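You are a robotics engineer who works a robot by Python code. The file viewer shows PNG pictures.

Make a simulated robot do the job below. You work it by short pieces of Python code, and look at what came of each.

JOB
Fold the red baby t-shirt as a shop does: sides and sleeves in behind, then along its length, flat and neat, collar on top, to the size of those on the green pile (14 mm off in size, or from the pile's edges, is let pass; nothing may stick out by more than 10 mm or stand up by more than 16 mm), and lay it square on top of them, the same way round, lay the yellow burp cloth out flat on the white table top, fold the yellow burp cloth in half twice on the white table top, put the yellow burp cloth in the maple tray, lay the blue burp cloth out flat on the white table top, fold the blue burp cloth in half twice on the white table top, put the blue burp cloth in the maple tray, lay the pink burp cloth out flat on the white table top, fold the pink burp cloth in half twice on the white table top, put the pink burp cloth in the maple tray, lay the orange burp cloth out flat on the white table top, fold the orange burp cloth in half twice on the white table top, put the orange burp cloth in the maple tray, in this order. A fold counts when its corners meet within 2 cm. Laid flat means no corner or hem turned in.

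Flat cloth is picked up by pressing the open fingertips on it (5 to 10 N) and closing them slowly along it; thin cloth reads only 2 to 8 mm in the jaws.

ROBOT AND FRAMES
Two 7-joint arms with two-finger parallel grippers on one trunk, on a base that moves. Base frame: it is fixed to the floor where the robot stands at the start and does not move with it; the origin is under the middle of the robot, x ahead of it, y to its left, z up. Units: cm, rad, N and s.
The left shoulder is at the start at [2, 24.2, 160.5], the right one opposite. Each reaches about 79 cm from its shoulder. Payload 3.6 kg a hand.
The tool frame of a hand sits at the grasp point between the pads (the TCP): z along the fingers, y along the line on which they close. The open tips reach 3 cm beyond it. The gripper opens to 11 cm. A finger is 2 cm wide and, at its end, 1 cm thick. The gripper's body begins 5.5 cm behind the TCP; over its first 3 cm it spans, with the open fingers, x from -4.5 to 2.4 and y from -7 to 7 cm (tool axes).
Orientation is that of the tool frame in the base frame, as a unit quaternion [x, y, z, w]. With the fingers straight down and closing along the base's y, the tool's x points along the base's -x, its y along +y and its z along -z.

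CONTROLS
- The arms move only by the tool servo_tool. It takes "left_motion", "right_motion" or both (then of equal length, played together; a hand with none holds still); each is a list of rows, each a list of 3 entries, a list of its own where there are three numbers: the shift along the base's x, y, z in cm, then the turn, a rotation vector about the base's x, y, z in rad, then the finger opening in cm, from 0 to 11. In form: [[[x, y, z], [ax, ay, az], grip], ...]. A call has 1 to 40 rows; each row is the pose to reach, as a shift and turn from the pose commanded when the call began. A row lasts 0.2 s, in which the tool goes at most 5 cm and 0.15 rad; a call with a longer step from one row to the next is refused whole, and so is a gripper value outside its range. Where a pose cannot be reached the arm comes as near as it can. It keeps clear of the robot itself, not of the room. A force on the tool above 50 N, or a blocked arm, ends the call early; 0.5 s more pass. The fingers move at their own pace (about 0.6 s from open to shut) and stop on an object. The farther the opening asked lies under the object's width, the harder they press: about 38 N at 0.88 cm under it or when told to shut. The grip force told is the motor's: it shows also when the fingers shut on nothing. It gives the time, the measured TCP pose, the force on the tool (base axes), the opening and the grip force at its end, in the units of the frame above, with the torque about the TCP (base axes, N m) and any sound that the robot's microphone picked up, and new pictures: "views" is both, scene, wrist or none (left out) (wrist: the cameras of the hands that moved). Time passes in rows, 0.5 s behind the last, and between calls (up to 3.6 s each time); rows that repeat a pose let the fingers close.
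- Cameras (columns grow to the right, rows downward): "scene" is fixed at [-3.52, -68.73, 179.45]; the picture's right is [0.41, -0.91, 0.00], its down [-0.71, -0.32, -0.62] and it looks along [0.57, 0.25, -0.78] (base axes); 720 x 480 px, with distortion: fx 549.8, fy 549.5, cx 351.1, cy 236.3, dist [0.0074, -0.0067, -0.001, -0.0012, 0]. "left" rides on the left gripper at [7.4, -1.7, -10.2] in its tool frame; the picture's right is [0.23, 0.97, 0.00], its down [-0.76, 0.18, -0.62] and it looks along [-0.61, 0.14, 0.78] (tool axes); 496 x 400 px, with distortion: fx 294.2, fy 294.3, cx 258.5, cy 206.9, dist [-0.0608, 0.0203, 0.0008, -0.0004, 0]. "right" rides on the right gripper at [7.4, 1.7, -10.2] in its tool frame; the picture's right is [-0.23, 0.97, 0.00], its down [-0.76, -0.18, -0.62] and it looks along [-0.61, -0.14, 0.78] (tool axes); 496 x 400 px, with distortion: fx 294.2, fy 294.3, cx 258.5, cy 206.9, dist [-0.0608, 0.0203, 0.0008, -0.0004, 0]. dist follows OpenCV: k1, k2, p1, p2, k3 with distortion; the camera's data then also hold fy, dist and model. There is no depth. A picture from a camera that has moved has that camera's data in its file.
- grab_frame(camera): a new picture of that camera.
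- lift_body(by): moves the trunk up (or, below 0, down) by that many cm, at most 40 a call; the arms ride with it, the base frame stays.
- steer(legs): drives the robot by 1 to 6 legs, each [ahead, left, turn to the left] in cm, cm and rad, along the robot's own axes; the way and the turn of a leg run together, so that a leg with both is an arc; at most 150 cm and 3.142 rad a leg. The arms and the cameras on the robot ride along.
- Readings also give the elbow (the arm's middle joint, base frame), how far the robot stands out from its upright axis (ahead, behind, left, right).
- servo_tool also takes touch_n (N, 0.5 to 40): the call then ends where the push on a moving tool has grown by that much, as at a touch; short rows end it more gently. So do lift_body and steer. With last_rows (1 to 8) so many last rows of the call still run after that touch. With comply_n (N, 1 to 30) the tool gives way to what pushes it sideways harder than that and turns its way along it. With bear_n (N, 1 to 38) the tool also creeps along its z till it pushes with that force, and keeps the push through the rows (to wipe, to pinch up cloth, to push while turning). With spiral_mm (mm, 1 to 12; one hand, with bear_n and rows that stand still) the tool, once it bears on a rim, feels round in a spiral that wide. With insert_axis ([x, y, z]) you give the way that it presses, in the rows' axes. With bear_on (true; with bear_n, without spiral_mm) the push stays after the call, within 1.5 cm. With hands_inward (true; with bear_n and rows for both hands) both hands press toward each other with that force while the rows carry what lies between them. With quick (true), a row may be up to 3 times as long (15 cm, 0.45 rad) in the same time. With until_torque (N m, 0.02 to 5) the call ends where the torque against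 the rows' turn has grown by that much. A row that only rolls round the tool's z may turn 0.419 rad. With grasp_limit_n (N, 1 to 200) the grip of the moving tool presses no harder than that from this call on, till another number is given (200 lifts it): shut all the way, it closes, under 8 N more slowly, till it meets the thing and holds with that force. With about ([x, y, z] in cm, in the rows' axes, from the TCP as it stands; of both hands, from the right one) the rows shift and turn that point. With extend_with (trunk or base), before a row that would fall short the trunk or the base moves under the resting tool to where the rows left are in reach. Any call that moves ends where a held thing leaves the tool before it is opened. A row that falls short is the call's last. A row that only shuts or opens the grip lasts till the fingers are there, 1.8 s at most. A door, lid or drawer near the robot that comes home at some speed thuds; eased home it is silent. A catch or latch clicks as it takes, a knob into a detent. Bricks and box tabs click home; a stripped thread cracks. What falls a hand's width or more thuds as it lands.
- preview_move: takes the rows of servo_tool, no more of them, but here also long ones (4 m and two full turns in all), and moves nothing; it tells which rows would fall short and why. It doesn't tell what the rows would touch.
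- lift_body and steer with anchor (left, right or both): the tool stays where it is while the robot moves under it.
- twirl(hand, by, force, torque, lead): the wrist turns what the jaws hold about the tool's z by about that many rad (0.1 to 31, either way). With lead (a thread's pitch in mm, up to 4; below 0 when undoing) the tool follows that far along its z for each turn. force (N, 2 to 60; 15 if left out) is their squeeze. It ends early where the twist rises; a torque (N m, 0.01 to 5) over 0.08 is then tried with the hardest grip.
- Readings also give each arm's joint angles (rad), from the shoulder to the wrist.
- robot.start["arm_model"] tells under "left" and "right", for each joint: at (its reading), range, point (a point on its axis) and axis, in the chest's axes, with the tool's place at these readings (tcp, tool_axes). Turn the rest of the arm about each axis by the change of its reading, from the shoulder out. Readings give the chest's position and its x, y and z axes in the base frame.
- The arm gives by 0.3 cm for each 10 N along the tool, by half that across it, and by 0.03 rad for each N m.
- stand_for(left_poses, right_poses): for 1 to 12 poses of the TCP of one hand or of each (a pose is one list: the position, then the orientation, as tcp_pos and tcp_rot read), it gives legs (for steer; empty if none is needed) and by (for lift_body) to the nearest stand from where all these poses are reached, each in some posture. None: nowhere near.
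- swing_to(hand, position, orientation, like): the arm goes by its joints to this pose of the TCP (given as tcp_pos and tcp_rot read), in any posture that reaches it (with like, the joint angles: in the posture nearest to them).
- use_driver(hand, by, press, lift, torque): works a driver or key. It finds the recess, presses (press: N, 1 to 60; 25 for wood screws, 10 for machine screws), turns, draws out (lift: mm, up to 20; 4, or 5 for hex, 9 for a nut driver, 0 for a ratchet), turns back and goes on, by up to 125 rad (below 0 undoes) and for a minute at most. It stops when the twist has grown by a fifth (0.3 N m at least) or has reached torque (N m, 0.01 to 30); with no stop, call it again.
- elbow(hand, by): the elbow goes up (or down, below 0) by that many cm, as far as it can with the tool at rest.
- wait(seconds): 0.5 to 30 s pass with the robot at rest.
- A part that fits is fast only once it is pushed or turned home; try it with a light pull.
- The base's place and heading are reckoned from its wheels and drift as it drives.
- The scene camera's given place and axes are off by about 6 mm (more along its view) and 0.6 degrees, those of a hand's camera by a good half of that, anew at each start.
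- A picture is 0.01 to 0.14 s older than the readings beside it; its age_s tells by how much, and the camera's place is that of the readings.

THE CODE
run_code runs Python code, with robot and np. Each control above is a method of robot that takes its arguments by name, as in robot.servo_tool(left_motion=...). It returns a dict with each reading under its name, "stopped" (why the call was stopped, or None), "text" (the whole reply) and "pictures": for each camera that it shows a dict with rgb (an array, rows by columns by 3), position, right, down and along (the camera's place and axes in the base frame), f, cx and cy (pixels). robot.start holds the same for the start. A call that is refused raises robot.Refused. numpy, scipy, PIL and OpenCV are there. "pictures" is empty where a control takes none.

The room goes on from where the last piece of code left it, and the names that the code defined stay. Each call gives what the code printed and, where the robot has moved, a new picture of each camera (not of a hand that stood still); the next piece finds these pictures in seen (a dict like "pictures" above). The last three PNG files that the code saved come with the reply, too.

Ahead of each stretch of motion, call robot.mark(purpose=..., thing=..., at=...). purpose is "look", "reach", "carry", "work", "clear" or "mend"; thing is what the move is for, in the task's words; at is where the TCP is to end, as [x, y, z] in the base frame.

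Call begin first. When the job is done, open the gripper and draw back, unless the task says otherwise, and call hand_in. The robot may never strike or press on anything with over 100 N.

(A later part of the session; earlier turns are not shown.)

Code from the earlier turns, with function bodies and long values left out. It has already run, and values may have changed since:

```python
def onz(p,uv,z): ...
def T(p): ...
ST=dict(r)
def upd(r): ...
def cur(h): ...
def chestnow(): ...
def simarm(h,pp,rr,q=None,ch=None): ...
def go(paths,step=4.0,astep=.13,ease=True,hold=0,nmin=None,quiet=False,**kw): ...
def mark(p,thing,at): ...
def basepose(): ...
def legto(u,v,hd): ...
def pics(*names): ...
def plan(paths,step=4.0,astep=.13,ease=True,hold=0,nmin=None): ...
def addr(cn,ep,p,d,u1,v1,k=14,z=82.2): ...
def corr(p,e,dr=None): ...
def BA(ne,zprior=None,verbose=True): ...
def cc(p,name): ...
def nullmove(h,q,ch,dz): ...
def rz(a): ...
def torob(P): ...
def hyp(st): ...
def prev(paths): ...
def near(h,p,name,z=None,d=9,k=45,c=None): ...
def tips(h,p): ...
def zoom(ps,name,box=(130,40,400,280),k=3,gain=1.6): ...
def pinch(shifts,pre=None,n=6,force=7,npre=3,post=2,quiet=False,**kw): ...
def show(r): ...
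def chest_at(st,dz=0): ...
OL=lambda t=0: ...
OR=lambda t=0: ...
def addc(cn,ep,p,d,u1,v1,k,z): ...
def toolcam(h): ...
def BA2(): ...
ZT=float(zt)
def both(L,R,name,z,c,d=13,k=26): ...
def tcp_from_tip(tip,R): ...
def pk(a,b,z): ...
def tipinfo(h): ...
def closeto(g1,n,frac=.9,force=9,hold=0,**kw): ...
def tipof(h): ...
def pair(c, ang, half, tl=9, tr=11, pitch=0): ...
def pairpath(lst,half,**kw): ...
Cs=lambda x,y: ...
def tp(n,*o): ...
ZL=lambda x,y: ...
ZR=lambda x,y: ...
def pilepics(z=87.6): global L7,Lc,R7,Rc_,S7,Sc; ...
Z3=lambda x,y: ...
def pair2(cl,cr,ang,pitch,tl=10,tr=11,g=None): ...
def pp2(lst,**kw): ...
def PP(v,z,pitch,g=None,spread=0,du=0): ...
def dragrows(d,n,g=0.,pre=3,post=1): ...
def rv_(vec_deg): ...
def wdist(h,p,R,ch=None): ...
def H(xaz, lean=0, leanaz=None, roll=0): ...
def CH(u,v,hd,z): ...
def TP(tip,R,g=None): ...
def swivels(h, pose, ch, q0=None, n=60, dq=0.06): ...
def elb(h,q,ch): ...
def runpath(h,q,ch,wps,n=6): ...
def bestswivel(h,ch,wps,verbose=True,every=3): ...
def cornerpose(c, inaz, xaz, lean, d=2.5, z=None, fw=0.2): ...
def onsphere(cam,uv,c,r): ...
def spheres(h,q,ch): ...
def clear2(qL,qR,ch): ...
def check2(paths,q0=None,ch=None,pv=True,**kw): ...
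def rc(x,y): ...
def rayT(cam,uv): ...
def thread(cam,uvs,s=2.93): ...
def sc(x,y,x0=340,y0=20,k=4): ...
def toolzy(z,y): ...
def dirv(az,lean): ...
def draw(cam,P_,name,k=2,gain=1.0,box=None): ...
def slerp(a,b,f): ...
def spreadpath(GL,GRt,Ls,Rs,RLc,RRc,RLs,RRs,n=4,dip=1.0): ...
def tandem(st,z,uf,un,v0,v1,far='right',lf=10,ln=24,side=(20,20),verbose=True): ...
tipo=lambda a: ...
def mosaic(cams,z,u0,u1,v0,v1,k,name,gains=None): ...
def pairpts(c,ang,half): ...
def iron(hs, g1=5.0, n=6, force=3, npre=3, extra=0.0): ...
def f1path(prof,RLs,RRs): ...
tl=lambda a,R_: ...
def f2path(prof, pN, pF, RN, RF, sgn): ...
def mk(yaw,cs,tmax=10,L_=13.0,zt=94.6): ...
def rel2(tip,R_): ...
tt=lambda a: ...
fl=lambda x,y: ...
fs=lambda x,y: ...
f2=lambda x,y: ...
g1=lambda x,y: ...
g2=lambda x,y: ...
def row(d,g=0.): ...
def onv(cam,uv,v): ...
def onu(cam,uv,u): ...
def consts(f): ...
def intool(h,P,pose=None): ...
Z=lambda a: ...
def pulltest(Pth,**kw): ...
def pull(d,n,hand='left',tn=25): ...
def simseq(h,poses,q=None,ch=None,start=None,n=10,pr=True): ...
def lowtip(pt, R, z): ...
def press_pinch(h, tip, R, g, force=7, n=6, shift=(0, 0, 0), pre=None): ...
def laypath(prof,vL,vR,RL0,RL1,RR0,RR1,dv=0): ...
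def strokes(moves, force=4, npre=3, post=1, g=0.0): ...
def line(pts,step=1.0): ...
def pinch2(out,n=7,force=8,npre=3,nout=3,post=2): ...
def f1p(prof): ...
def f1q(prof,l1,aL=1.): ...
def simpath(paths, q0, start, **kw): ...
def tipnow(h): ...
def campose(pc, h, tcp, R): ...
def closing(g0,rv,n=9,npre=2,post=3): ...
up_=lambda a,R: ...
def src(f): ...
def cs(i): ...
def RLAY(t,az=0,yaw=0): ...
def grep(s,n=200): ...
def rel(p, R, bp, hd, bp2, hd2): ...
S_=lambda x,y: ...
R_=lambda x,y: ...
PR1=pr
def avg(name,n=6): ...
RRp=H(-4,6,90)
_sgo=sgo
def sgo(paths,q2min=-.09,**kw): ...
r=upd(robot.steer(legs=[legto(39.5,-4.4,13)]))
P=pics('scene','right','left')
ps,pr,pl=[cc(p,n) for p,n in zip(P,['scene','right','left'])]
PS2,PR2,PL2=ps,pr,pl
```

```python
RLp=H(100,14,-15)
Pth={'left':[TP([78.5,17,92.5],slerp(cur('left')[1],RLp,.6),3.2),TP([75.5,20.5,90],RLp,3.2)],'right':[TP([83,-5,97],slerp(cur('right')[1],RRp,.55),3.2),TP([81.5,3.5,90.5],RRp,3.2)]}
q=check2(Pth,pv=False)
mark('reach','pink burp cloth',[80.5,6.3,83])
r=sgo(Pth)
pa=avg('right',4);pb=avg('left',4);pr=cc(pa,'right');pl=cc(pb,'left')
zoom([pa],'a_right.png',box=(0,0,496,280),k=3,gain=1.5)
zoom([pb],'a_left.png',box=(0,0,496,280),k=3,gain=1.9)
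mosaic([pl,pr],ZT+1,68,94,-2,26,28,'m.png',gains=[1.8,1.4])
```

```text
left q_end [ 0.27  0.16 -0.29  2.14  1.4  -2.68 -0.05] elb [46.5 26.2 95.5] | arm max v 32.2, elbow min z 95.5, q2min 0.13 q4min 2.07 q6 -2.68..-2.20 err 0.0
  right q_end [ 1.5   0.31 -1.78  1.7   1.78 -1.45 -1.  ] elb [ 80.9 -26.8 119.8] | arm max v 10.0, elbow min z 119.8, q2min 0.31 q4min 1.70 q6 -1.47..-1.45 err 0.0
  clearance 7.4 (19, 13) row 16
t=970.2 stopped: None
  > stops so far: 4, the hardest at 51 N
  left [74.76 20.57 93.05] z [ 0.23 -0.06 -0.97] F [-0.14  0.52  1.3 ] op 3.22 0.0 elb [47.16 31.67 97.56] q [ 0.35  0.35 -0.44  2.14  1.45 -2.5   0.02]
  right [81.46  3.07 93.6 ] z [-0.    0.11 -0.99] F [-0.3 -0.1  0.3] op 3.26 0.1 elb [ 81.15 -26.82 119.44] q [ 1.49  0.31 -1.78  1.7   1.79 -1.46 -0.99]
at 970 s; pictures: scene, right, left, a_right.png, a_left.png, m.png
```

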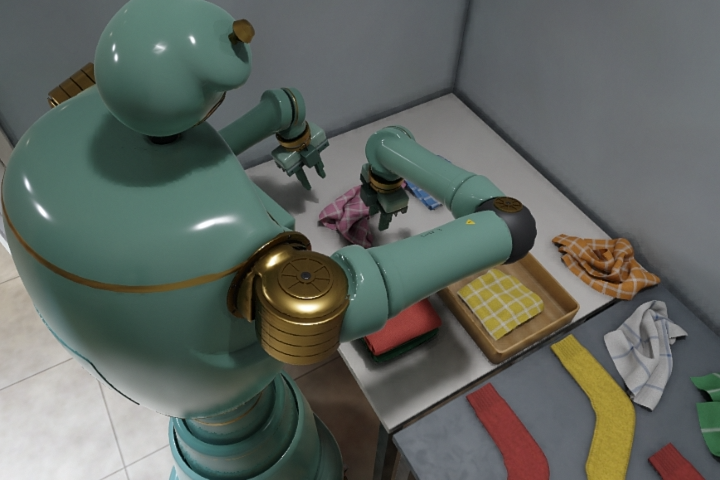

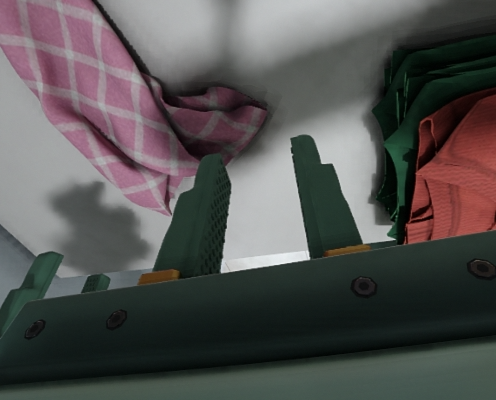

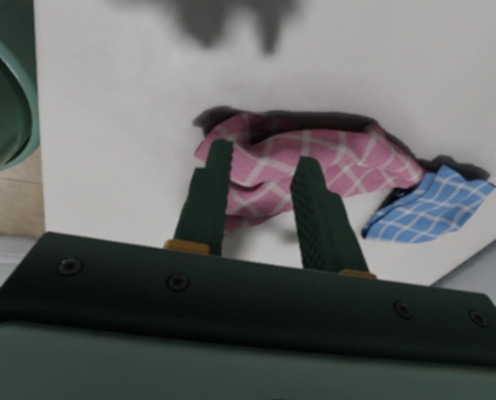

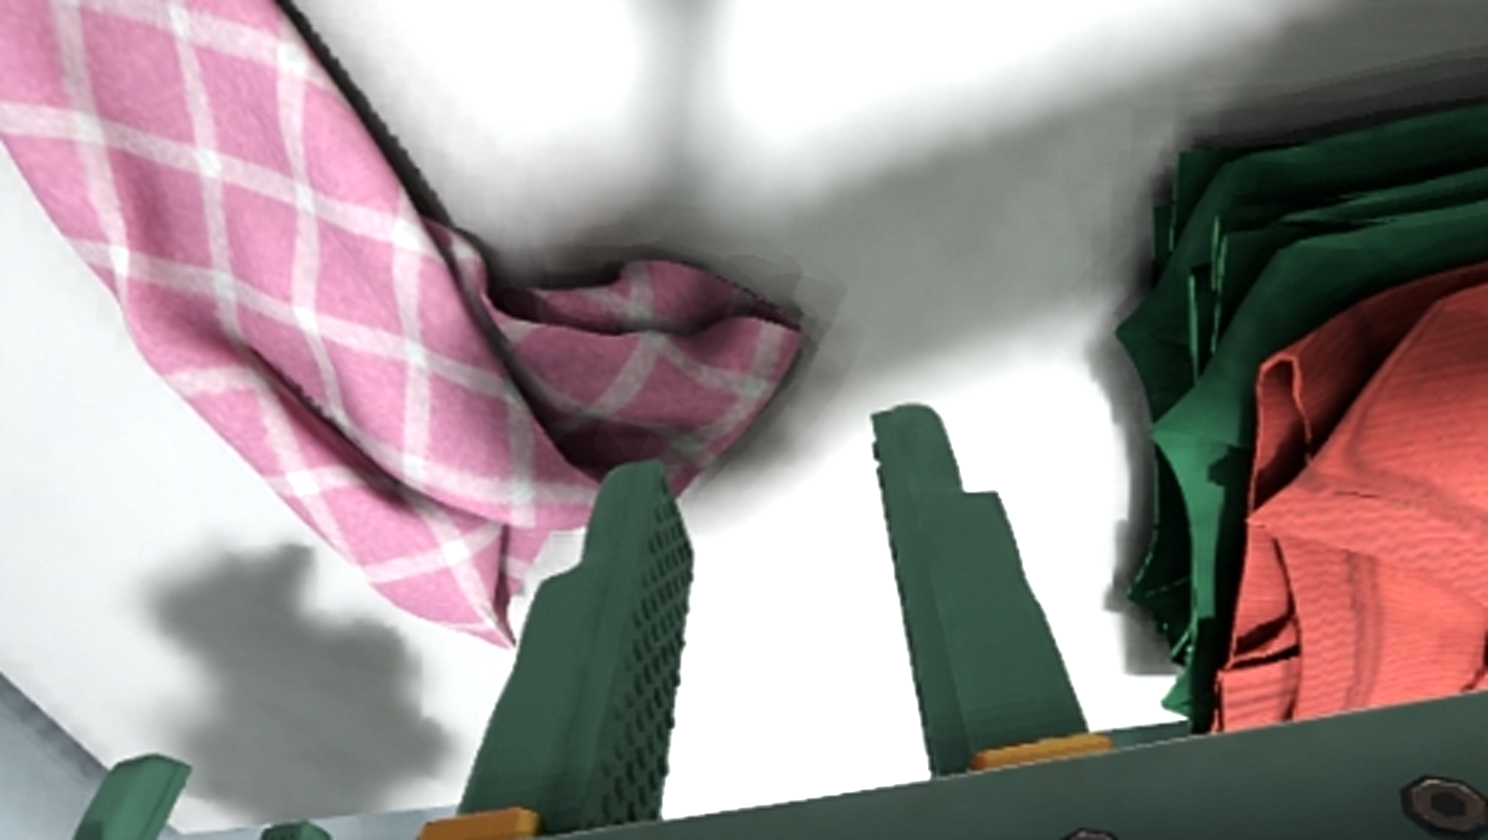

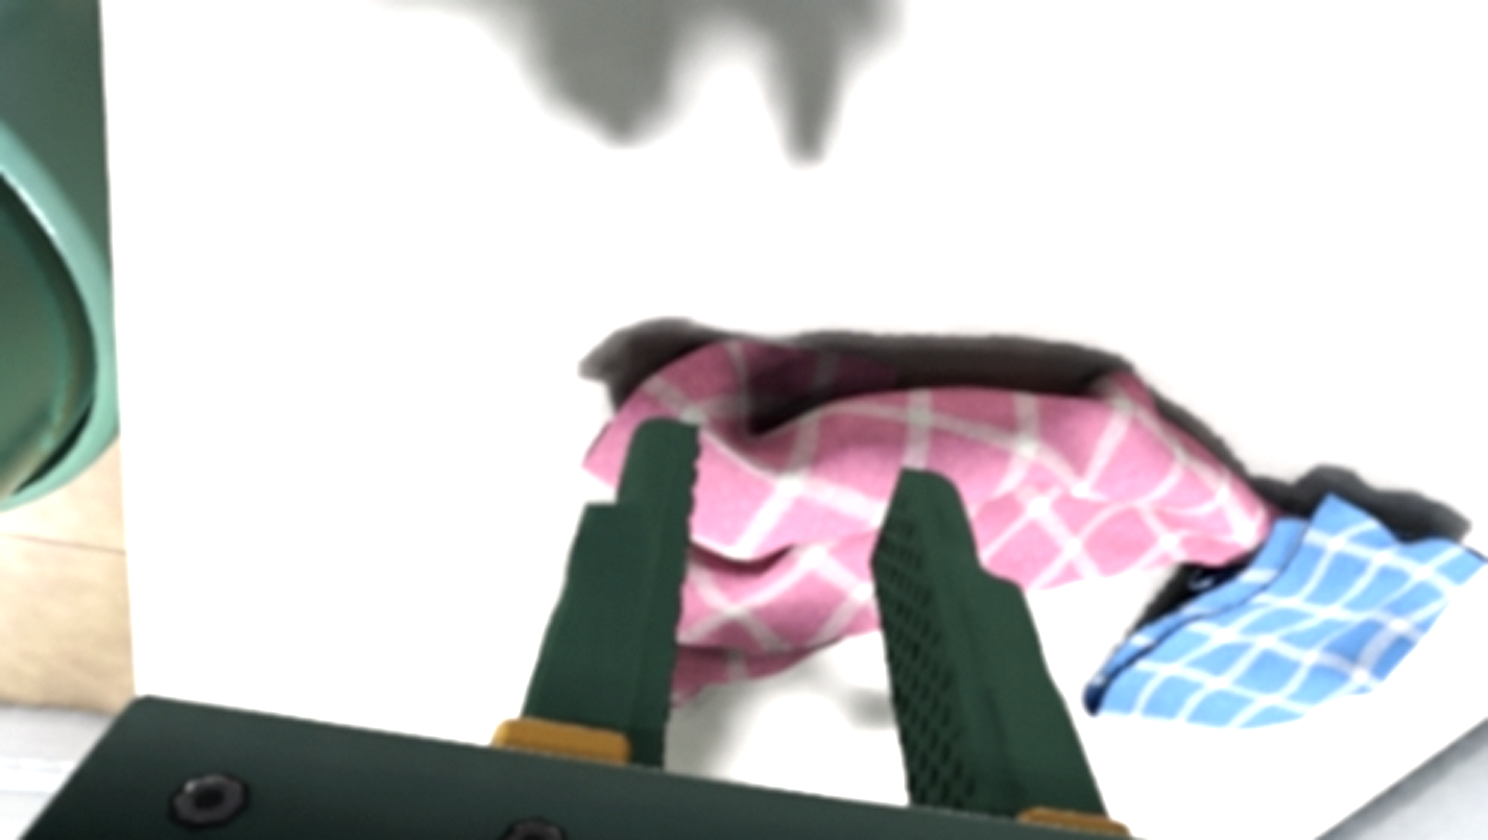

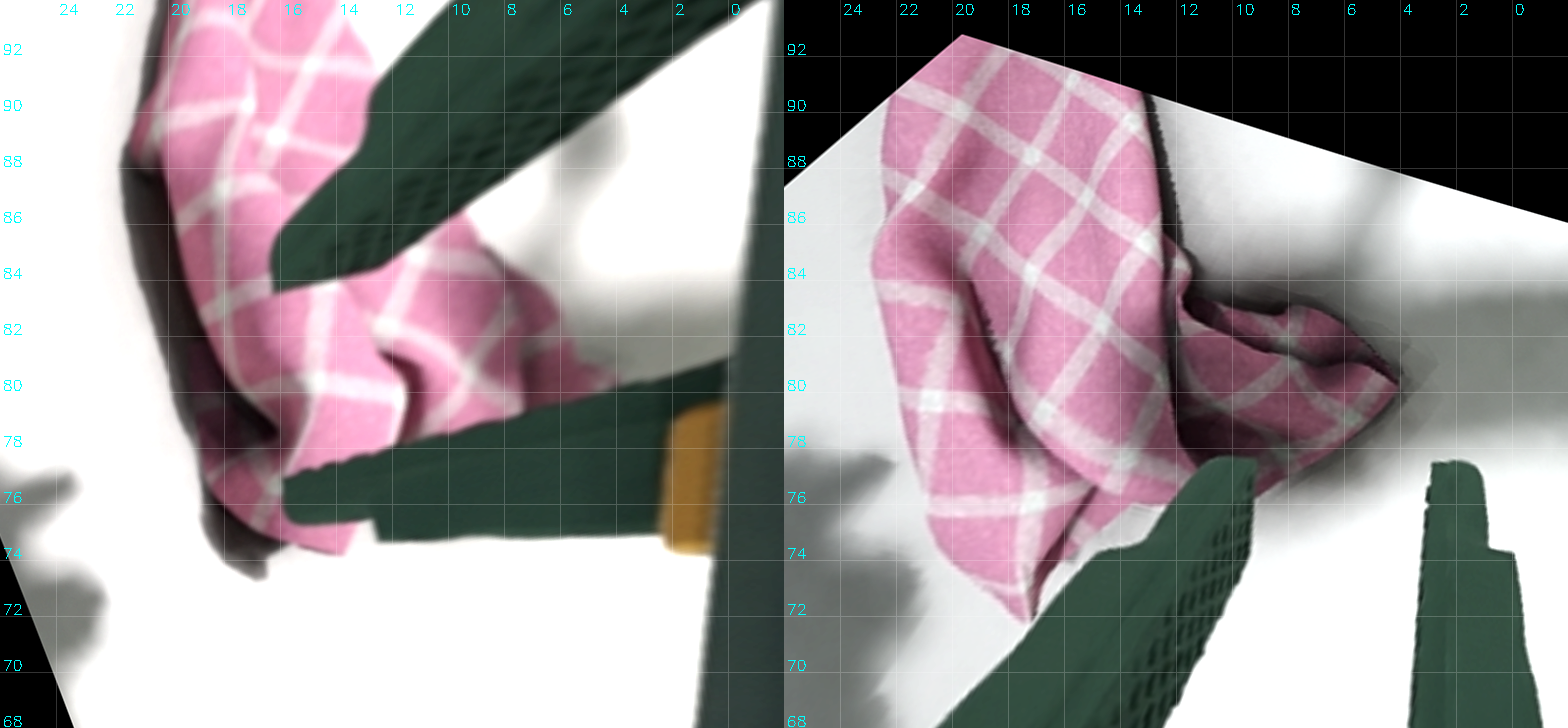

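```python
PR3,PL3=pr,pl
pa=avg('right',8);pb=avg('left',8)
zoom([pa],'a_right.png',box=(100,130,210,230),k=9,gain=1.4)
zoom([pb],'a_left.png',box=(180,95,310,215),k=8,gain=2.0)
zoom([PL2],'a_left2.png',box=(10,0,190,100),k=7,gain=2.3)
```

```text
at 970 s; pictures: a_right.png, a_left.png, a_left2.png
```

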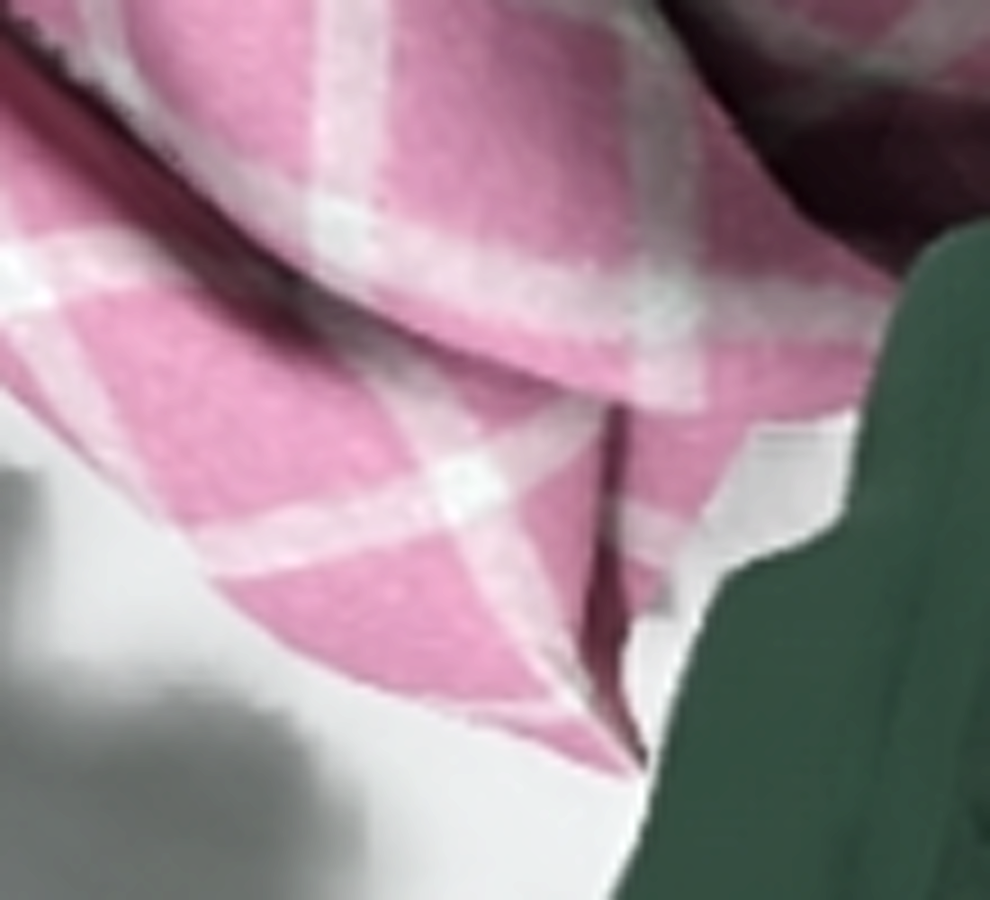

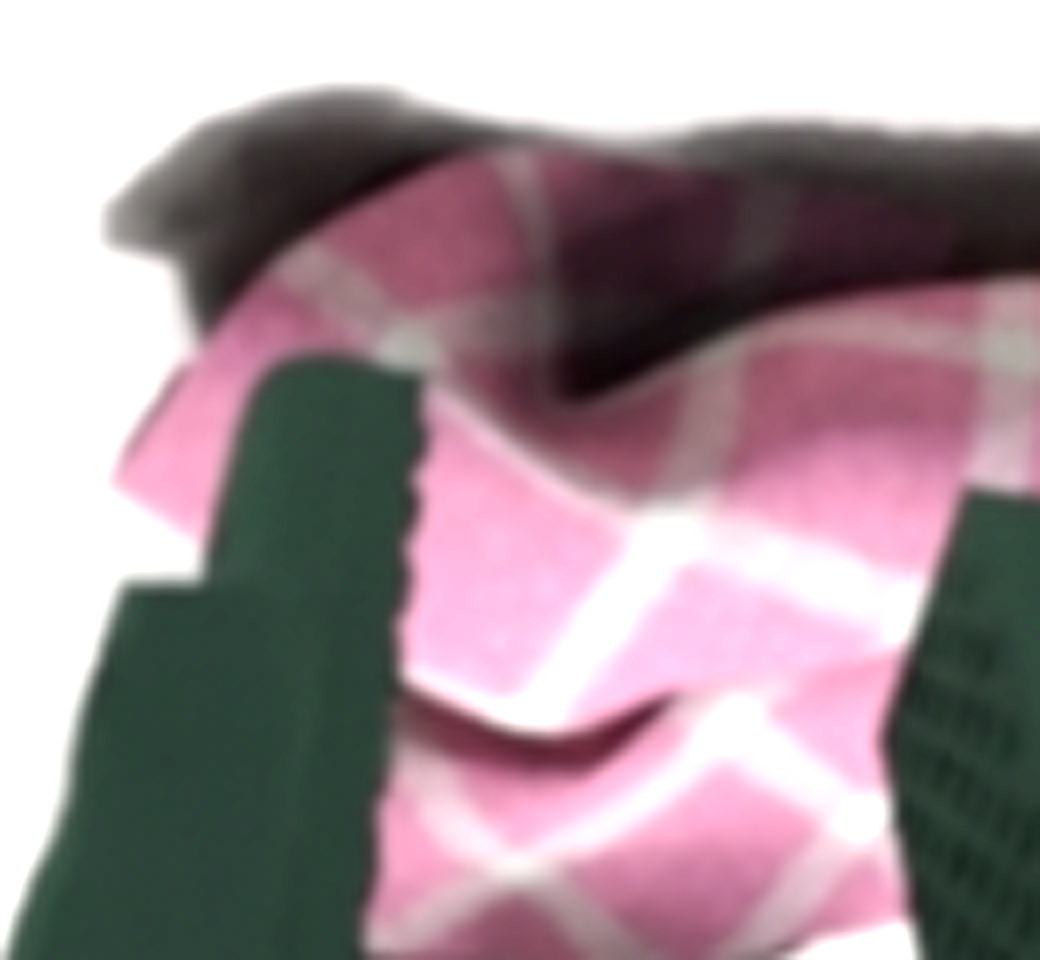

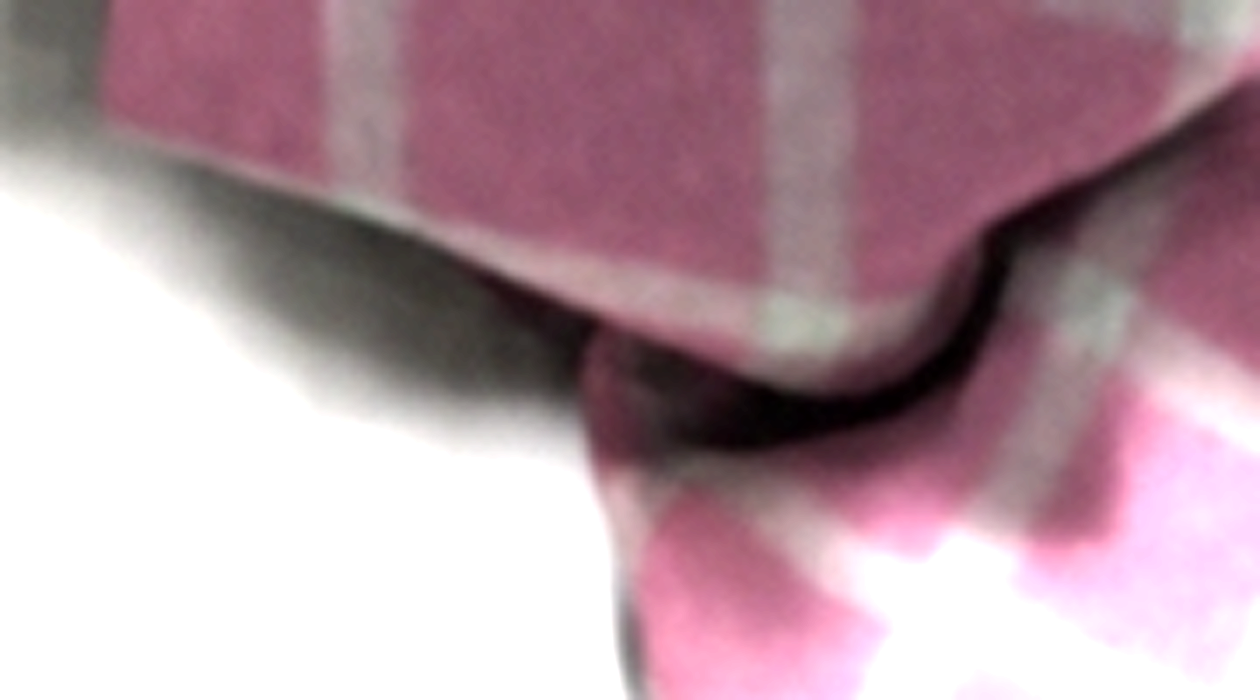

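```python
R_=lambda x,y:(PR3,(100+x/9,130+y/9));L_=lambda x,y:(PL3,(180+x/8,95+y/8));L2_=lambda x,y:(PL2,(10+x/7,y/7))
t1=tp('tip',R_(640,775),L_(115,482));t1b=tp('tip',L_(115,482),L2_(100,125));tp('tip',R_(640,775),L2_(100,125))
tp('crossA',R_(475,485),L2_(805,325));tp('crossA',L_(530,715),L2_(805,325));tp('cross0',R_(560,715),L2_(365,215))
tp('crossB',R_(15,275),L_(670,540));tp('low',R_(665,595),(PR1,(280+835/7,10+815/7)))
tp('rcorner',(PR3,(800/3,328/3)),(PL2,(477/3,490/3)))
for xa in (8,188):
  for ln in (10,20):
    print(xa,ln);simseq('left',[TP([75,17,87],H(xa,ln,0)),TP([75.3,15.3,81.7],H(xa,ln,0)),TP([80,27,89],H(xa,ln+5,10)),TP([99,28,105],H(xa,40,10)),TP([75,28,81.3],H(xa,25,15))])
```

```text
tip [73.6  15.35 83.36] [0.08, 0.08]
tip [73.56 15.54 83.6 ] [0.06, 0.06]
tip [73.46 15.42 83.25] [0.03, 0.03]
crossA [77.91 14.44 84.27] [0.07, 0.07]
crossA [77.94 14.6  84.66] [0.05, 0.05]
cross0 [75.02 15.13 84.14] [0.01, 0.01]
crossB [79.92 17.02 83.95] [1.17, 1.17]
low [74.19 15.75 81.01] [0.2, 0.2]
rcorner [80.34  4.05 80.96] [0.04, 0.04]
8 10
   l [74.5 17.  90. ] q [ 0.44  0.39 -0.7   2.06  1.38 -2.4  -1.45] elb [49. 33. 98.] maxv 38.7 marg 0.38 q4min 2.06 err 0.0
   l [74.8 15.3 84.7] q [ 0.39  0.35 -0.76  1.93  1.12 -2.14 -1.64] elb [48. 31. 97.] maxv 38.5 marg 0.47 q4min 1.93 err 0.0
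   l [79.2 26.9 91.9] q [ 0.51  0.54 -0.56  1.95  1.33 -2.18 -1.78] elb [ 49.  37. 101.] maxv 43.5 marg 0.55 q4min 1.94 err 0.0
   l [ 97.1  27.7 107.3] q [ 0.96  0.34 -0.56  1.6   1.   -1.88 -2.08] elb [ 61.  34. 108.] maxv 43.2 marg 0.58 q4min 1.60 err 0.0
   l [73.8 27.7 84. ] q [ 0.19  0.67 -0.61  2.05  0.79 -1.65 -1.96] elb [ 40.  39. 100.] maxv 44.8 marg 0.47 q4min 1.69 err 0.0
8 20
   l [74.  17.  89.8] q [ 0.41  0.52 -0.81  2.17  1.1  -2.09 -1.55] elb [47. 36. 99.] maxv 41.8 marg 0.34 q4min 2.14 err 0.0
   l [74.3 15.3 84.5] q [ 0.38  0.48 -0.89  2.03  0.89 -1.87 -1.65] elb [46. 34. 98.] maxv 41.6 marg 0.36 q4min 2.03 err 0.0
   l [78.8 26.8 91.7] q [ 0.5   0.7  -0.7   2.07  1.1  -1.86 -1.8 ] elb [ 47.  41. 103.] maxv 46.8 marg 0.44 q4min 2.04 err 0.0
   l [ 97.1  27.7 107.3] q [ 1.01  0.41 -0.67  1.6   1.06 -1.82 -2.02] elb [ 61.  36. 109.] maxv 46.5 marg 0.47 q4min 1.60 err 0.0
   l [73.8 27.7 84. ] q [ 0.29  0.77 -0.75  2.05  0.81 -1.6  -1.86] elb [ 42.  41. 102.] maxv 47.2 marg 0.47 q4min 1.69 err 0.0
188 10
   l [74.5 17.  90. ] q [ 0.21 -0.02 -0.33  2.06  1.12 -2.66  1.37] elb [46. 20. 95.] maxv 36.9 marg 0.20 q4min 2.06 err 0.0
   l [74.8 15.3 84.7] q [ 0.21  0.11 -0.49  1.93  0.93 -2.27  1.26] elb [45. 23. 95.] maxv 29.5 marg 0.25 q4min 1.93 err 0.0
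   l [79.2 26.9 91.9] q [ 0.37  0.22 -0.23  1.95  1.18 -2.45  1.17] elb [49. 28. 97.] maxv 34.4 marg 0.42 q4min 1.94 err 0.0
   l [ 97.1  27.7 107.3] q [ 0.88  0.18 -0.35  1.6   0.87 -1.96  0.92] elb [ 62.  30. 105.] maxv 35.9 marg 0.44 q4min 1.60 err 0.0
   l [73.8 27.7 84. ] q [ 0.05  0.45 -0.36  2.05  0.73 -1.74  0.95] elb [38. 33. 97.] maxv 38.8 marg 0.47 q4min 1.69 err 0.0
188 20
   l [74.  17.  89.8] q [ 0.08  0.   -0.33  2.17  0.78 -2.28  1.05] elb [42. 20. 94.] maxv 36.8 marg 0.34 q4min 2.15 err 0.0
   l [74.3 15.3 84.5] q [ 0.06  0.09 -0.44  2.03  0.64 -1.98  1.02] elb [41. 22. 94.] maxv 27.9 marg 0.36 q4min 2.03 err 0.0
   l [78.8 26.8 91.7] q [ 0.23  0.18 -0.19  2.07  0.89 -2.15  0.92] elb [45. 27. 95.] maxv 34.0 marg 0.44 q4min 2.04 err 0.0
   l [ 97.1  27.7 107.3] q [ 0.85  0.1  -0.26  1.6   0.8  -1.99  0.85] elb [ 62.  28. 105.] maxv 34.5 marg 0.47 q4min 1.60 err 0.0
   l [73.8 27.7 84. ] q [ 0.01  0.33 -0.26  2.05  0.68 -1.76  0.84] elb [38. 29. 96.] maxv 35.5 marg 0.47 q4min 1.69 err 0.0
at 970 s; pictures: none, as the robot has not moved
```

```python
RLq=H(180,17,-10)
Pth={'left':[TP([75,18,88.5],RLq,3.2)]}
q=check2(Pth)
mark('reach','pink burp cloth',[75,15.5,84])
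r=sgo(Pth)
pb=avg('left',8);pl=cc(pb,'left');PL4=pl
zoom([pb],'a_left.png',box=(60,0,440,280),k=4,gain=1.9)
```

```text
13 rows: every row is in reach
  left q_end [ 0.16  0.06 -0.3   2.17  1.09 -2.48  1.12] elb [44.1 22.2 94.5] | arm max v 37.5, elbow min z 94.5, q2min 0.06 q4min 2.15 q6 -2.50..-2.48 err 0.0
  clearance 3.5 (13, 13) row 12
t=973.3 stopped: None
  > stops so far: 4, the hardest at 51 N
  left [74.19 18.35 91.42] z [ 0.29 -0.05 -0.96] F [-1.52 -0.13  0.4 ] op 3.22 0.0 elb [44.32 21.98 94.52] q [ 0.16  0.05 -0.3   2.17  1.07 -2.48  1.1 ]
  right [81.45  3.06 93.6 ] z [-0.01  0.1  -0.99] F [-1.06  0.09  0.3 ] op 3.26 0.0 elb [ 81.15 -26.82 119.44] q [ 1.49  0.31 -1.78  1.7   1.79 -1.46 -0.99]
at 973 s; pictures: scene, left, a_left.png
```

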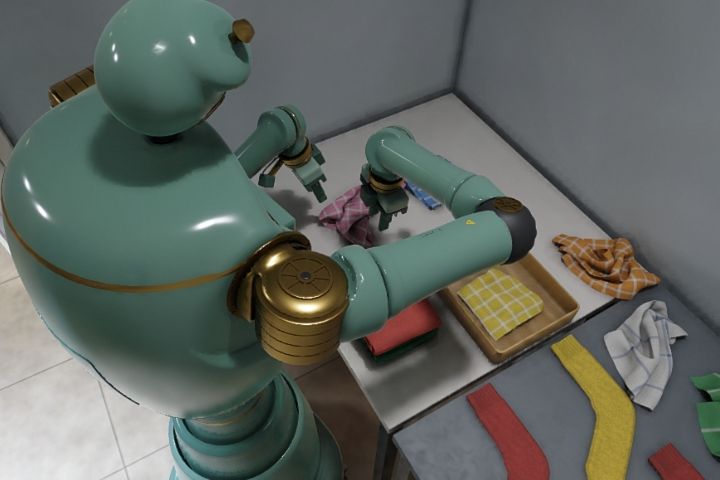

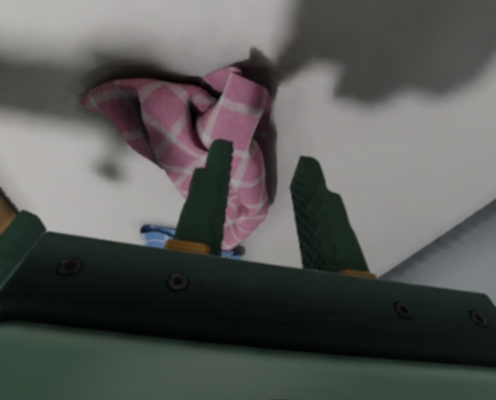

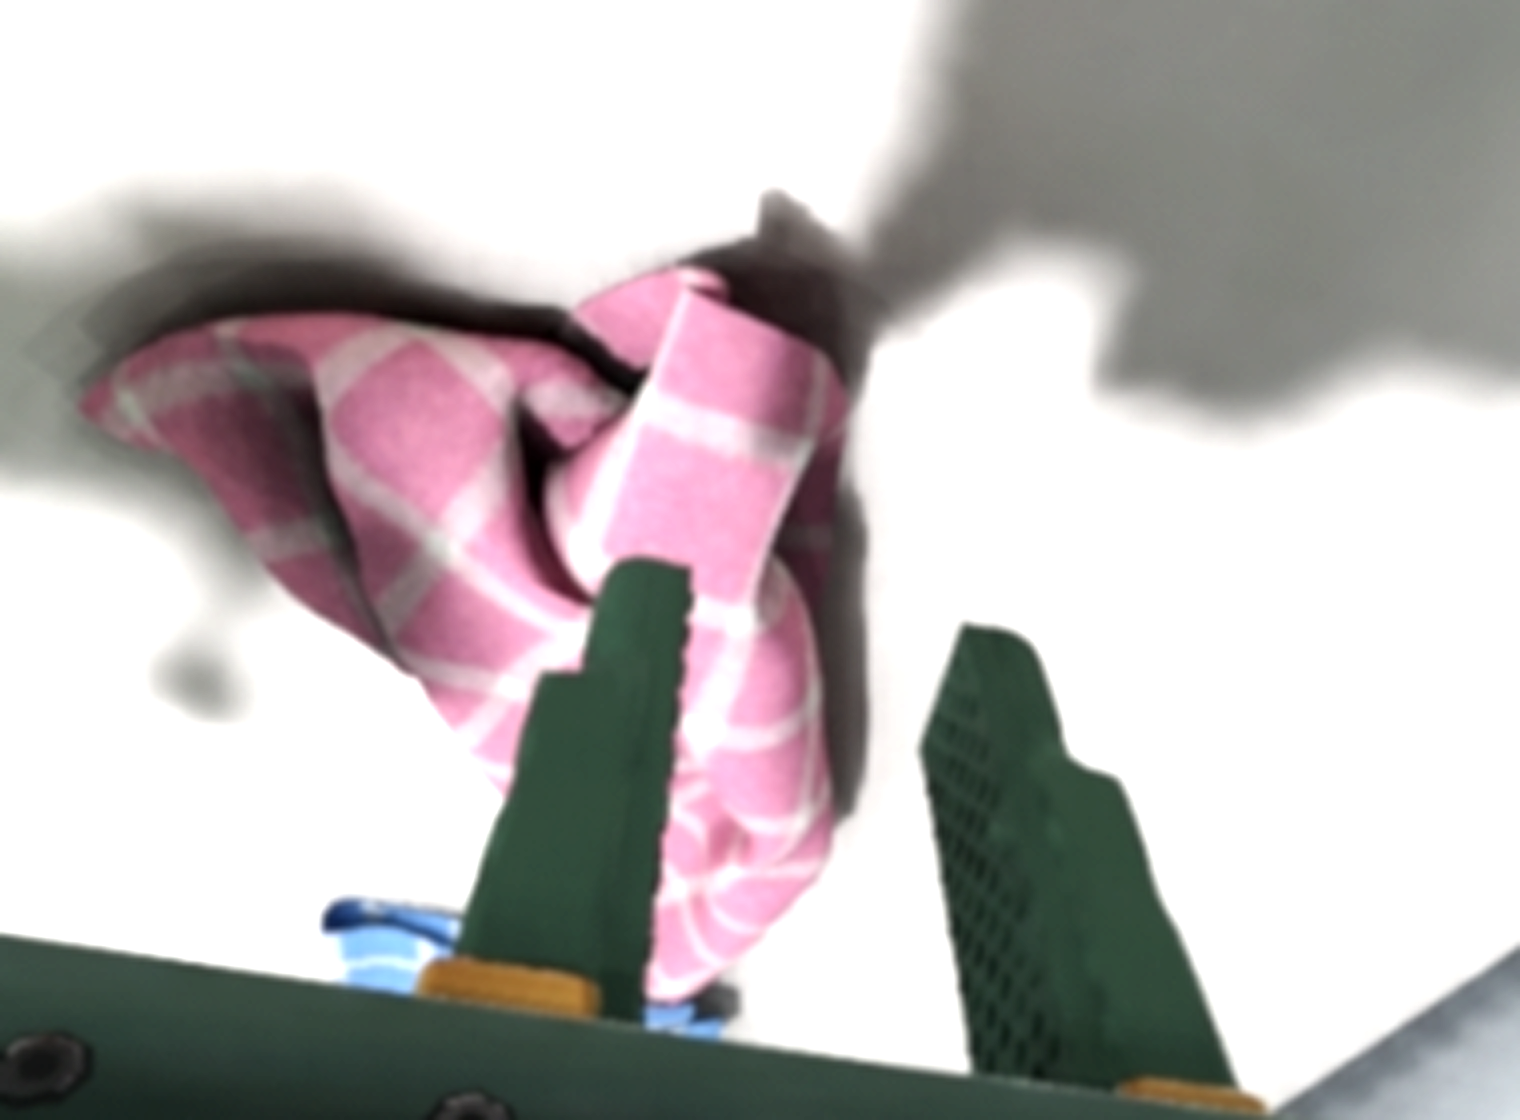

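```python
pb=avg('left',12)
zoom([pb],'a_left.png',box=(170,45,285,135),k=11,gain=1.55)
print(T(onz(pl,(203.7,79.5),ZT+.5)),T(onz(pl,(235,68),ZT+1)),T(onz(pl,(220,92),ZT+.5)))
tp('tip',(pl,(232,72.5)),R_(640,775));tp('low',(pl,(235,67.5)),R_(665,595))
pa=avg('right',12);zoom([pa],'a_right.png',box=(150,150,215,220),k=14,gain=1.3)
```

```text
[76.3  13.28 80.44] [74.57 15.34 80.94] [76.97 14.53 80.44]
tip [73.5  15.36 83.33] [0.02, 0.02]
low [74.34 15.35 81.28] [0.01, 0.01]
at 973 s; pictures: a_left.png, a_right.png
```

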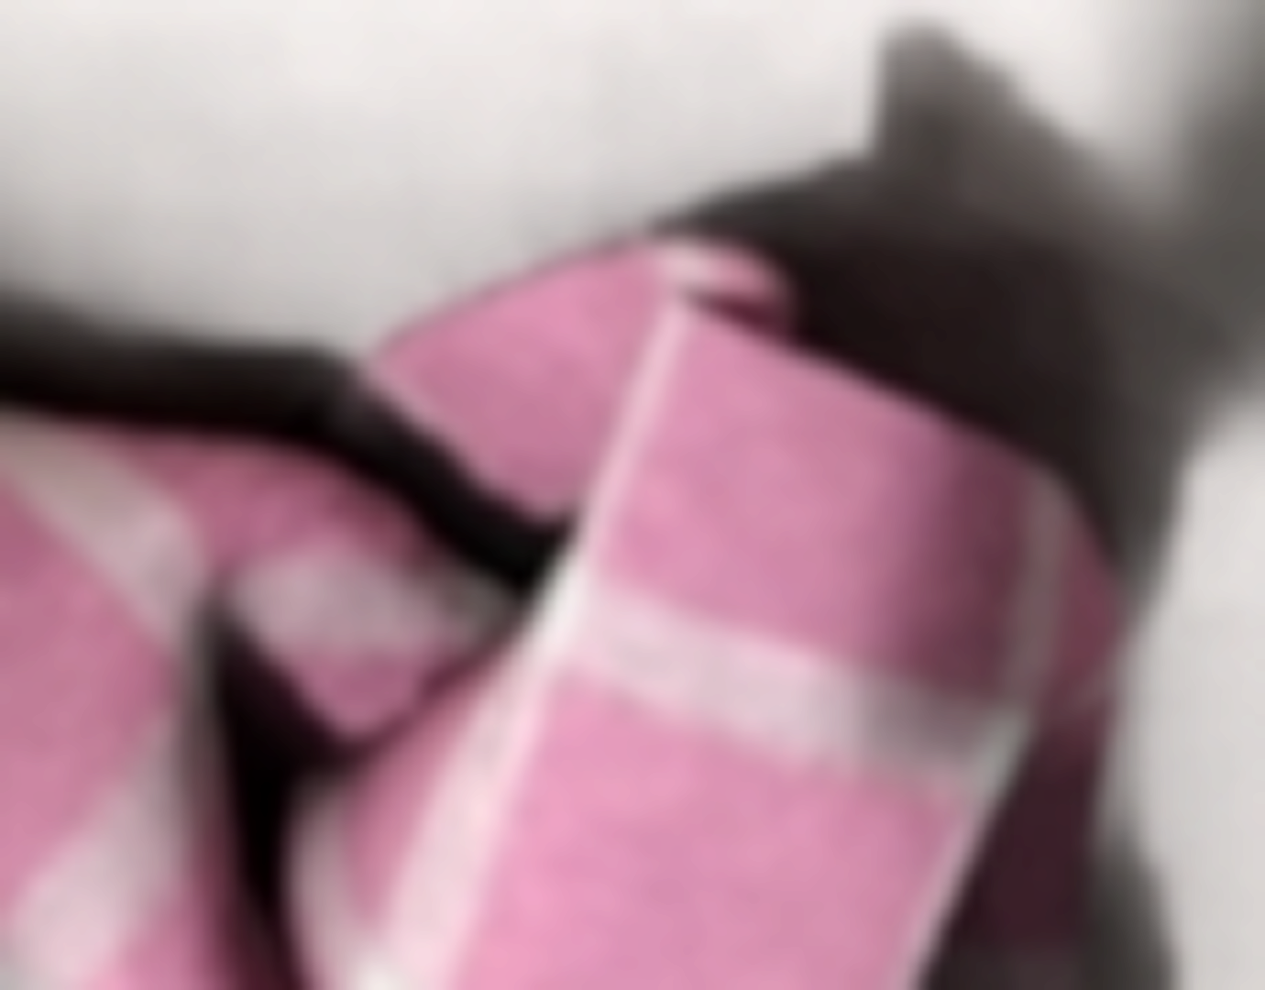

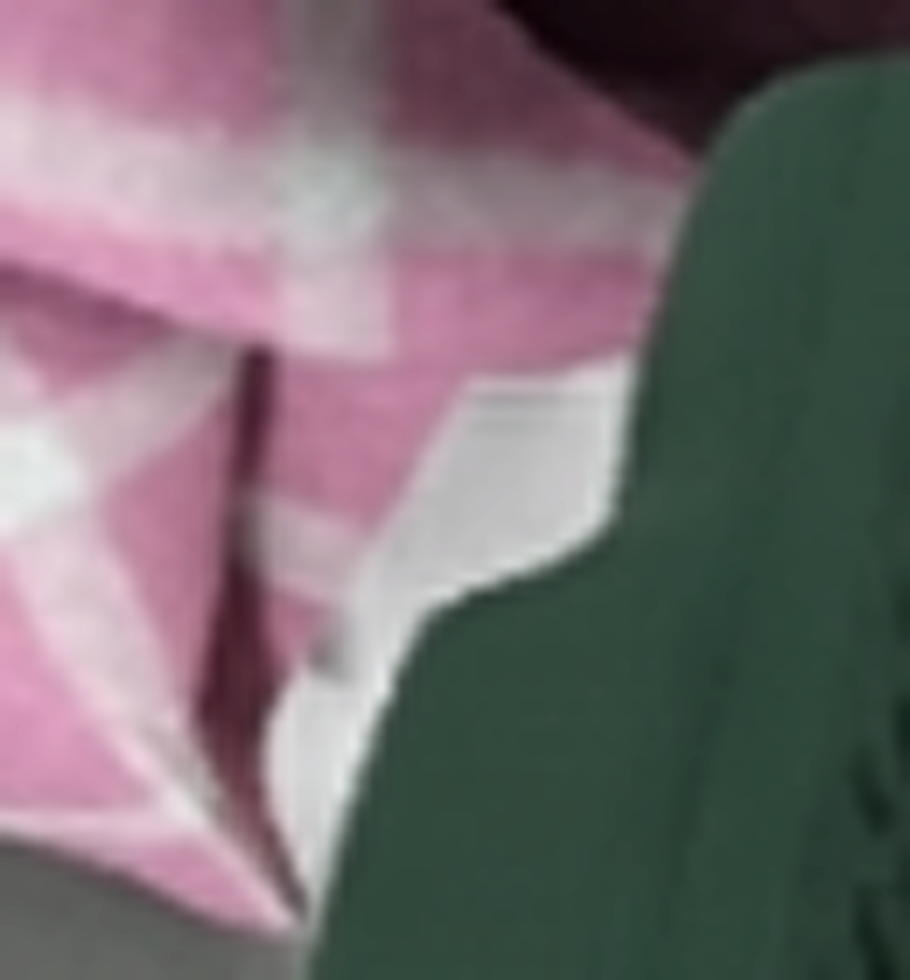

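```python
c1=np.array([80.34,4.05])
tA,RA=cornerpose(c1,86,-4,0,d=2.5)
Pth={'left':[TP([74.5,21,89.5],RLq,3.2),TP([74.5,22,90],RLq,3.2)],'right':[TP(tA+[.2,-.6,4.5],RA,3.2),TP(tA+[0,0,1.6],RA,3.2)]}
q=check2(Pth,step=2.2,pv=False)
mark('reach','pink burp cloth',tcp_from_tip(tA,RA))
r=sgo(Pth,step=2.2)
P=pics('right');near('right',P[0],'a.png',z=ZT+.6,c=tA,d=7,k=50);zoom(P,'b.png',box=(130,20,400,280),k=3,gain=2)
```

```text
left q_end [ 0.17  0.07 -0.16  2.21  1.24 -2.62  1.11] elb [44.3 22.8 94.6] | arm max v 30.0, elbow min z 94.5, q2min 0.06 q4min 2.17 q6 -2.62..-2.50 err 0.0
  right q_end [ 1.33  0.08 -1.86  1.37  1.7  -1.44 -1.05] elb [ 78.7 -20.2 114.5] | arm max v 14.2, elbow min z 114.5, q2min 0.08 q4min 1.37 q6 -1.48..-1.44 err 0.0
  clearance 3.0 (13, 13) row 1
t=975.0 stopped: None
  > stops so far: 4, the hardest at 51 N
  left [73.74 22.06 92.85] z [ 0.29 -0.05 -0.96] F [ 0.45 -1.28 -0.9 ] op 3.22 0.1 elb [44.31 22.62 94.6 ] q [ 0.17  0.06 -0.17  2.21  1.24 -2.62  1.11]
  right [80.55  6.47 84.62] z [ 0. -0. -1.] F [ 0.61  0.7  -0.4 ] op 3.26 0.1 elb [ 78.76 -20.11 114.34] q [ 1.33  0.08 -1.85  1.36  1.7  -1.44 -1.06]
at 975 s; pictures: scene, right, left, a.png, b.png
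```

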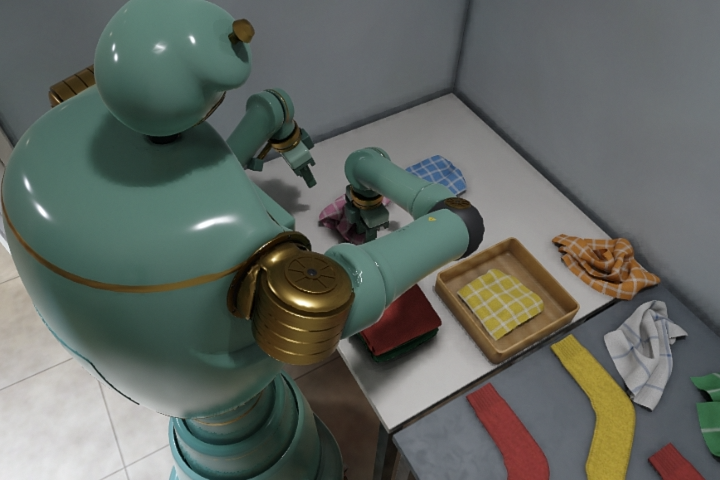

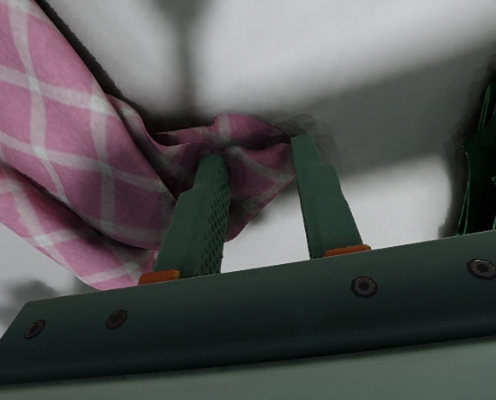

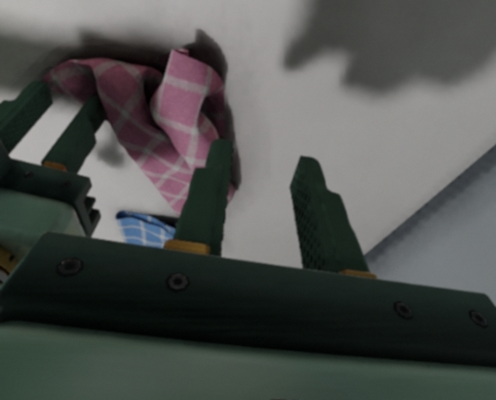

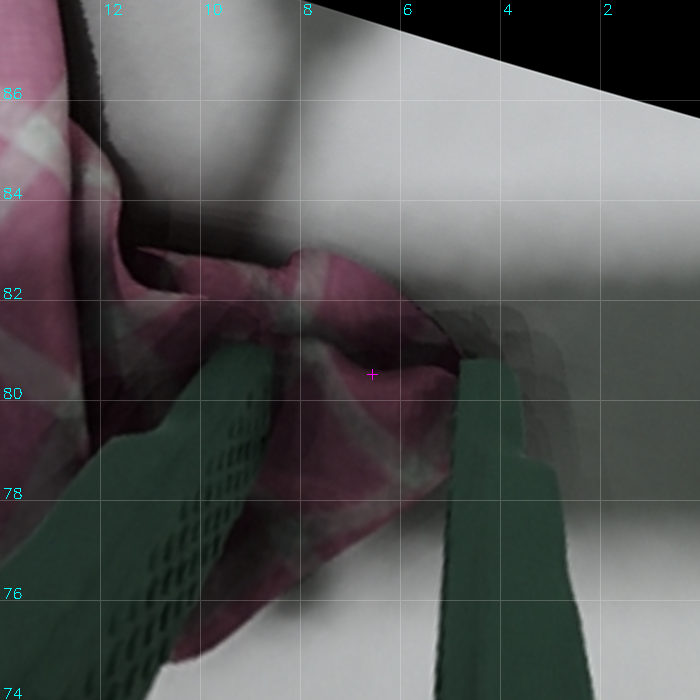

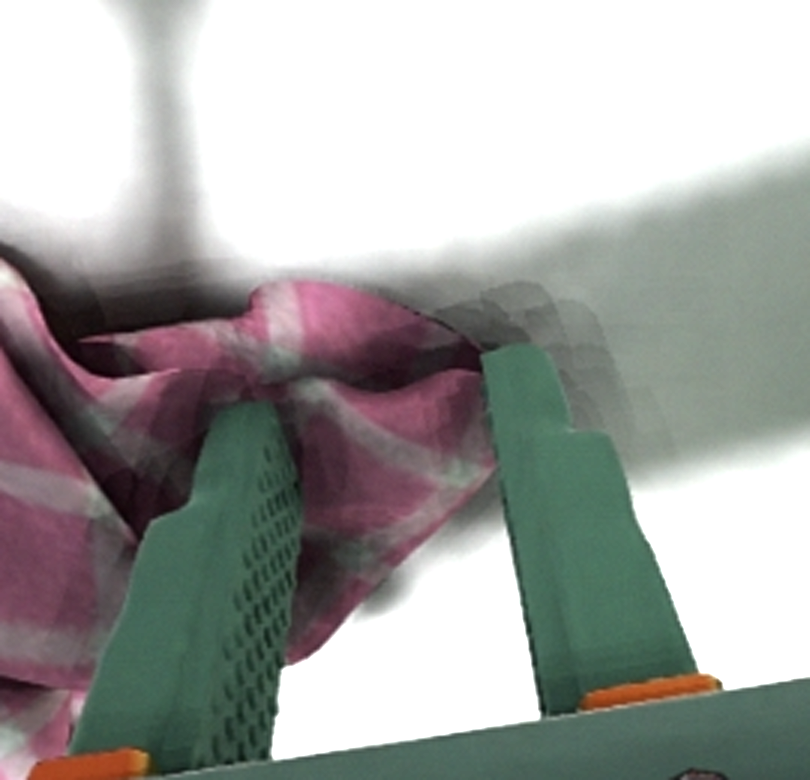

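```python
go({'right':[TP(tA+[-.1,0,.15],RA,3.2)]},step=.8,quiet=True)
r=pinch({'right':[0,0,0]},n=7,force=8,npre=3,post=1);tipinfo('right')
P=pics('right','left');zoom(P,'b.png',box=(0,20,400,280),k=2,gain=2)
```

```text
t=983.9 stopped: None
  > stops so far: 4, the hardest at 51 N
  left [73.69 22.04 92.87] z [ 0.29 -0.05 -0.96] F [ 0.26 -0.68 -0.5 ] op 3.22 0.0 elb [44.31 22.62 94.6 ] q [ 0.17  0.06 -0.17  2.21  1.23 -2.62  1.11]
  right [80.24  6.62 83.29] z [-0.  0. -1.] F [0.  0.5 5.4] op 0.01 29.2 elb [ 78.34 -19.95 113.66] q [ 1.29  0.07 -1.85  1.33  1.67 -1.42 -1.07]
right pad low edges [[81.24, 6.55, 80.29], [79.25, 6.69, 80.29], [81.24, 6.56, 80.29], [79.25, 6.7, 80.29]]
at 984 s; pictures: scene, right, b.png
```

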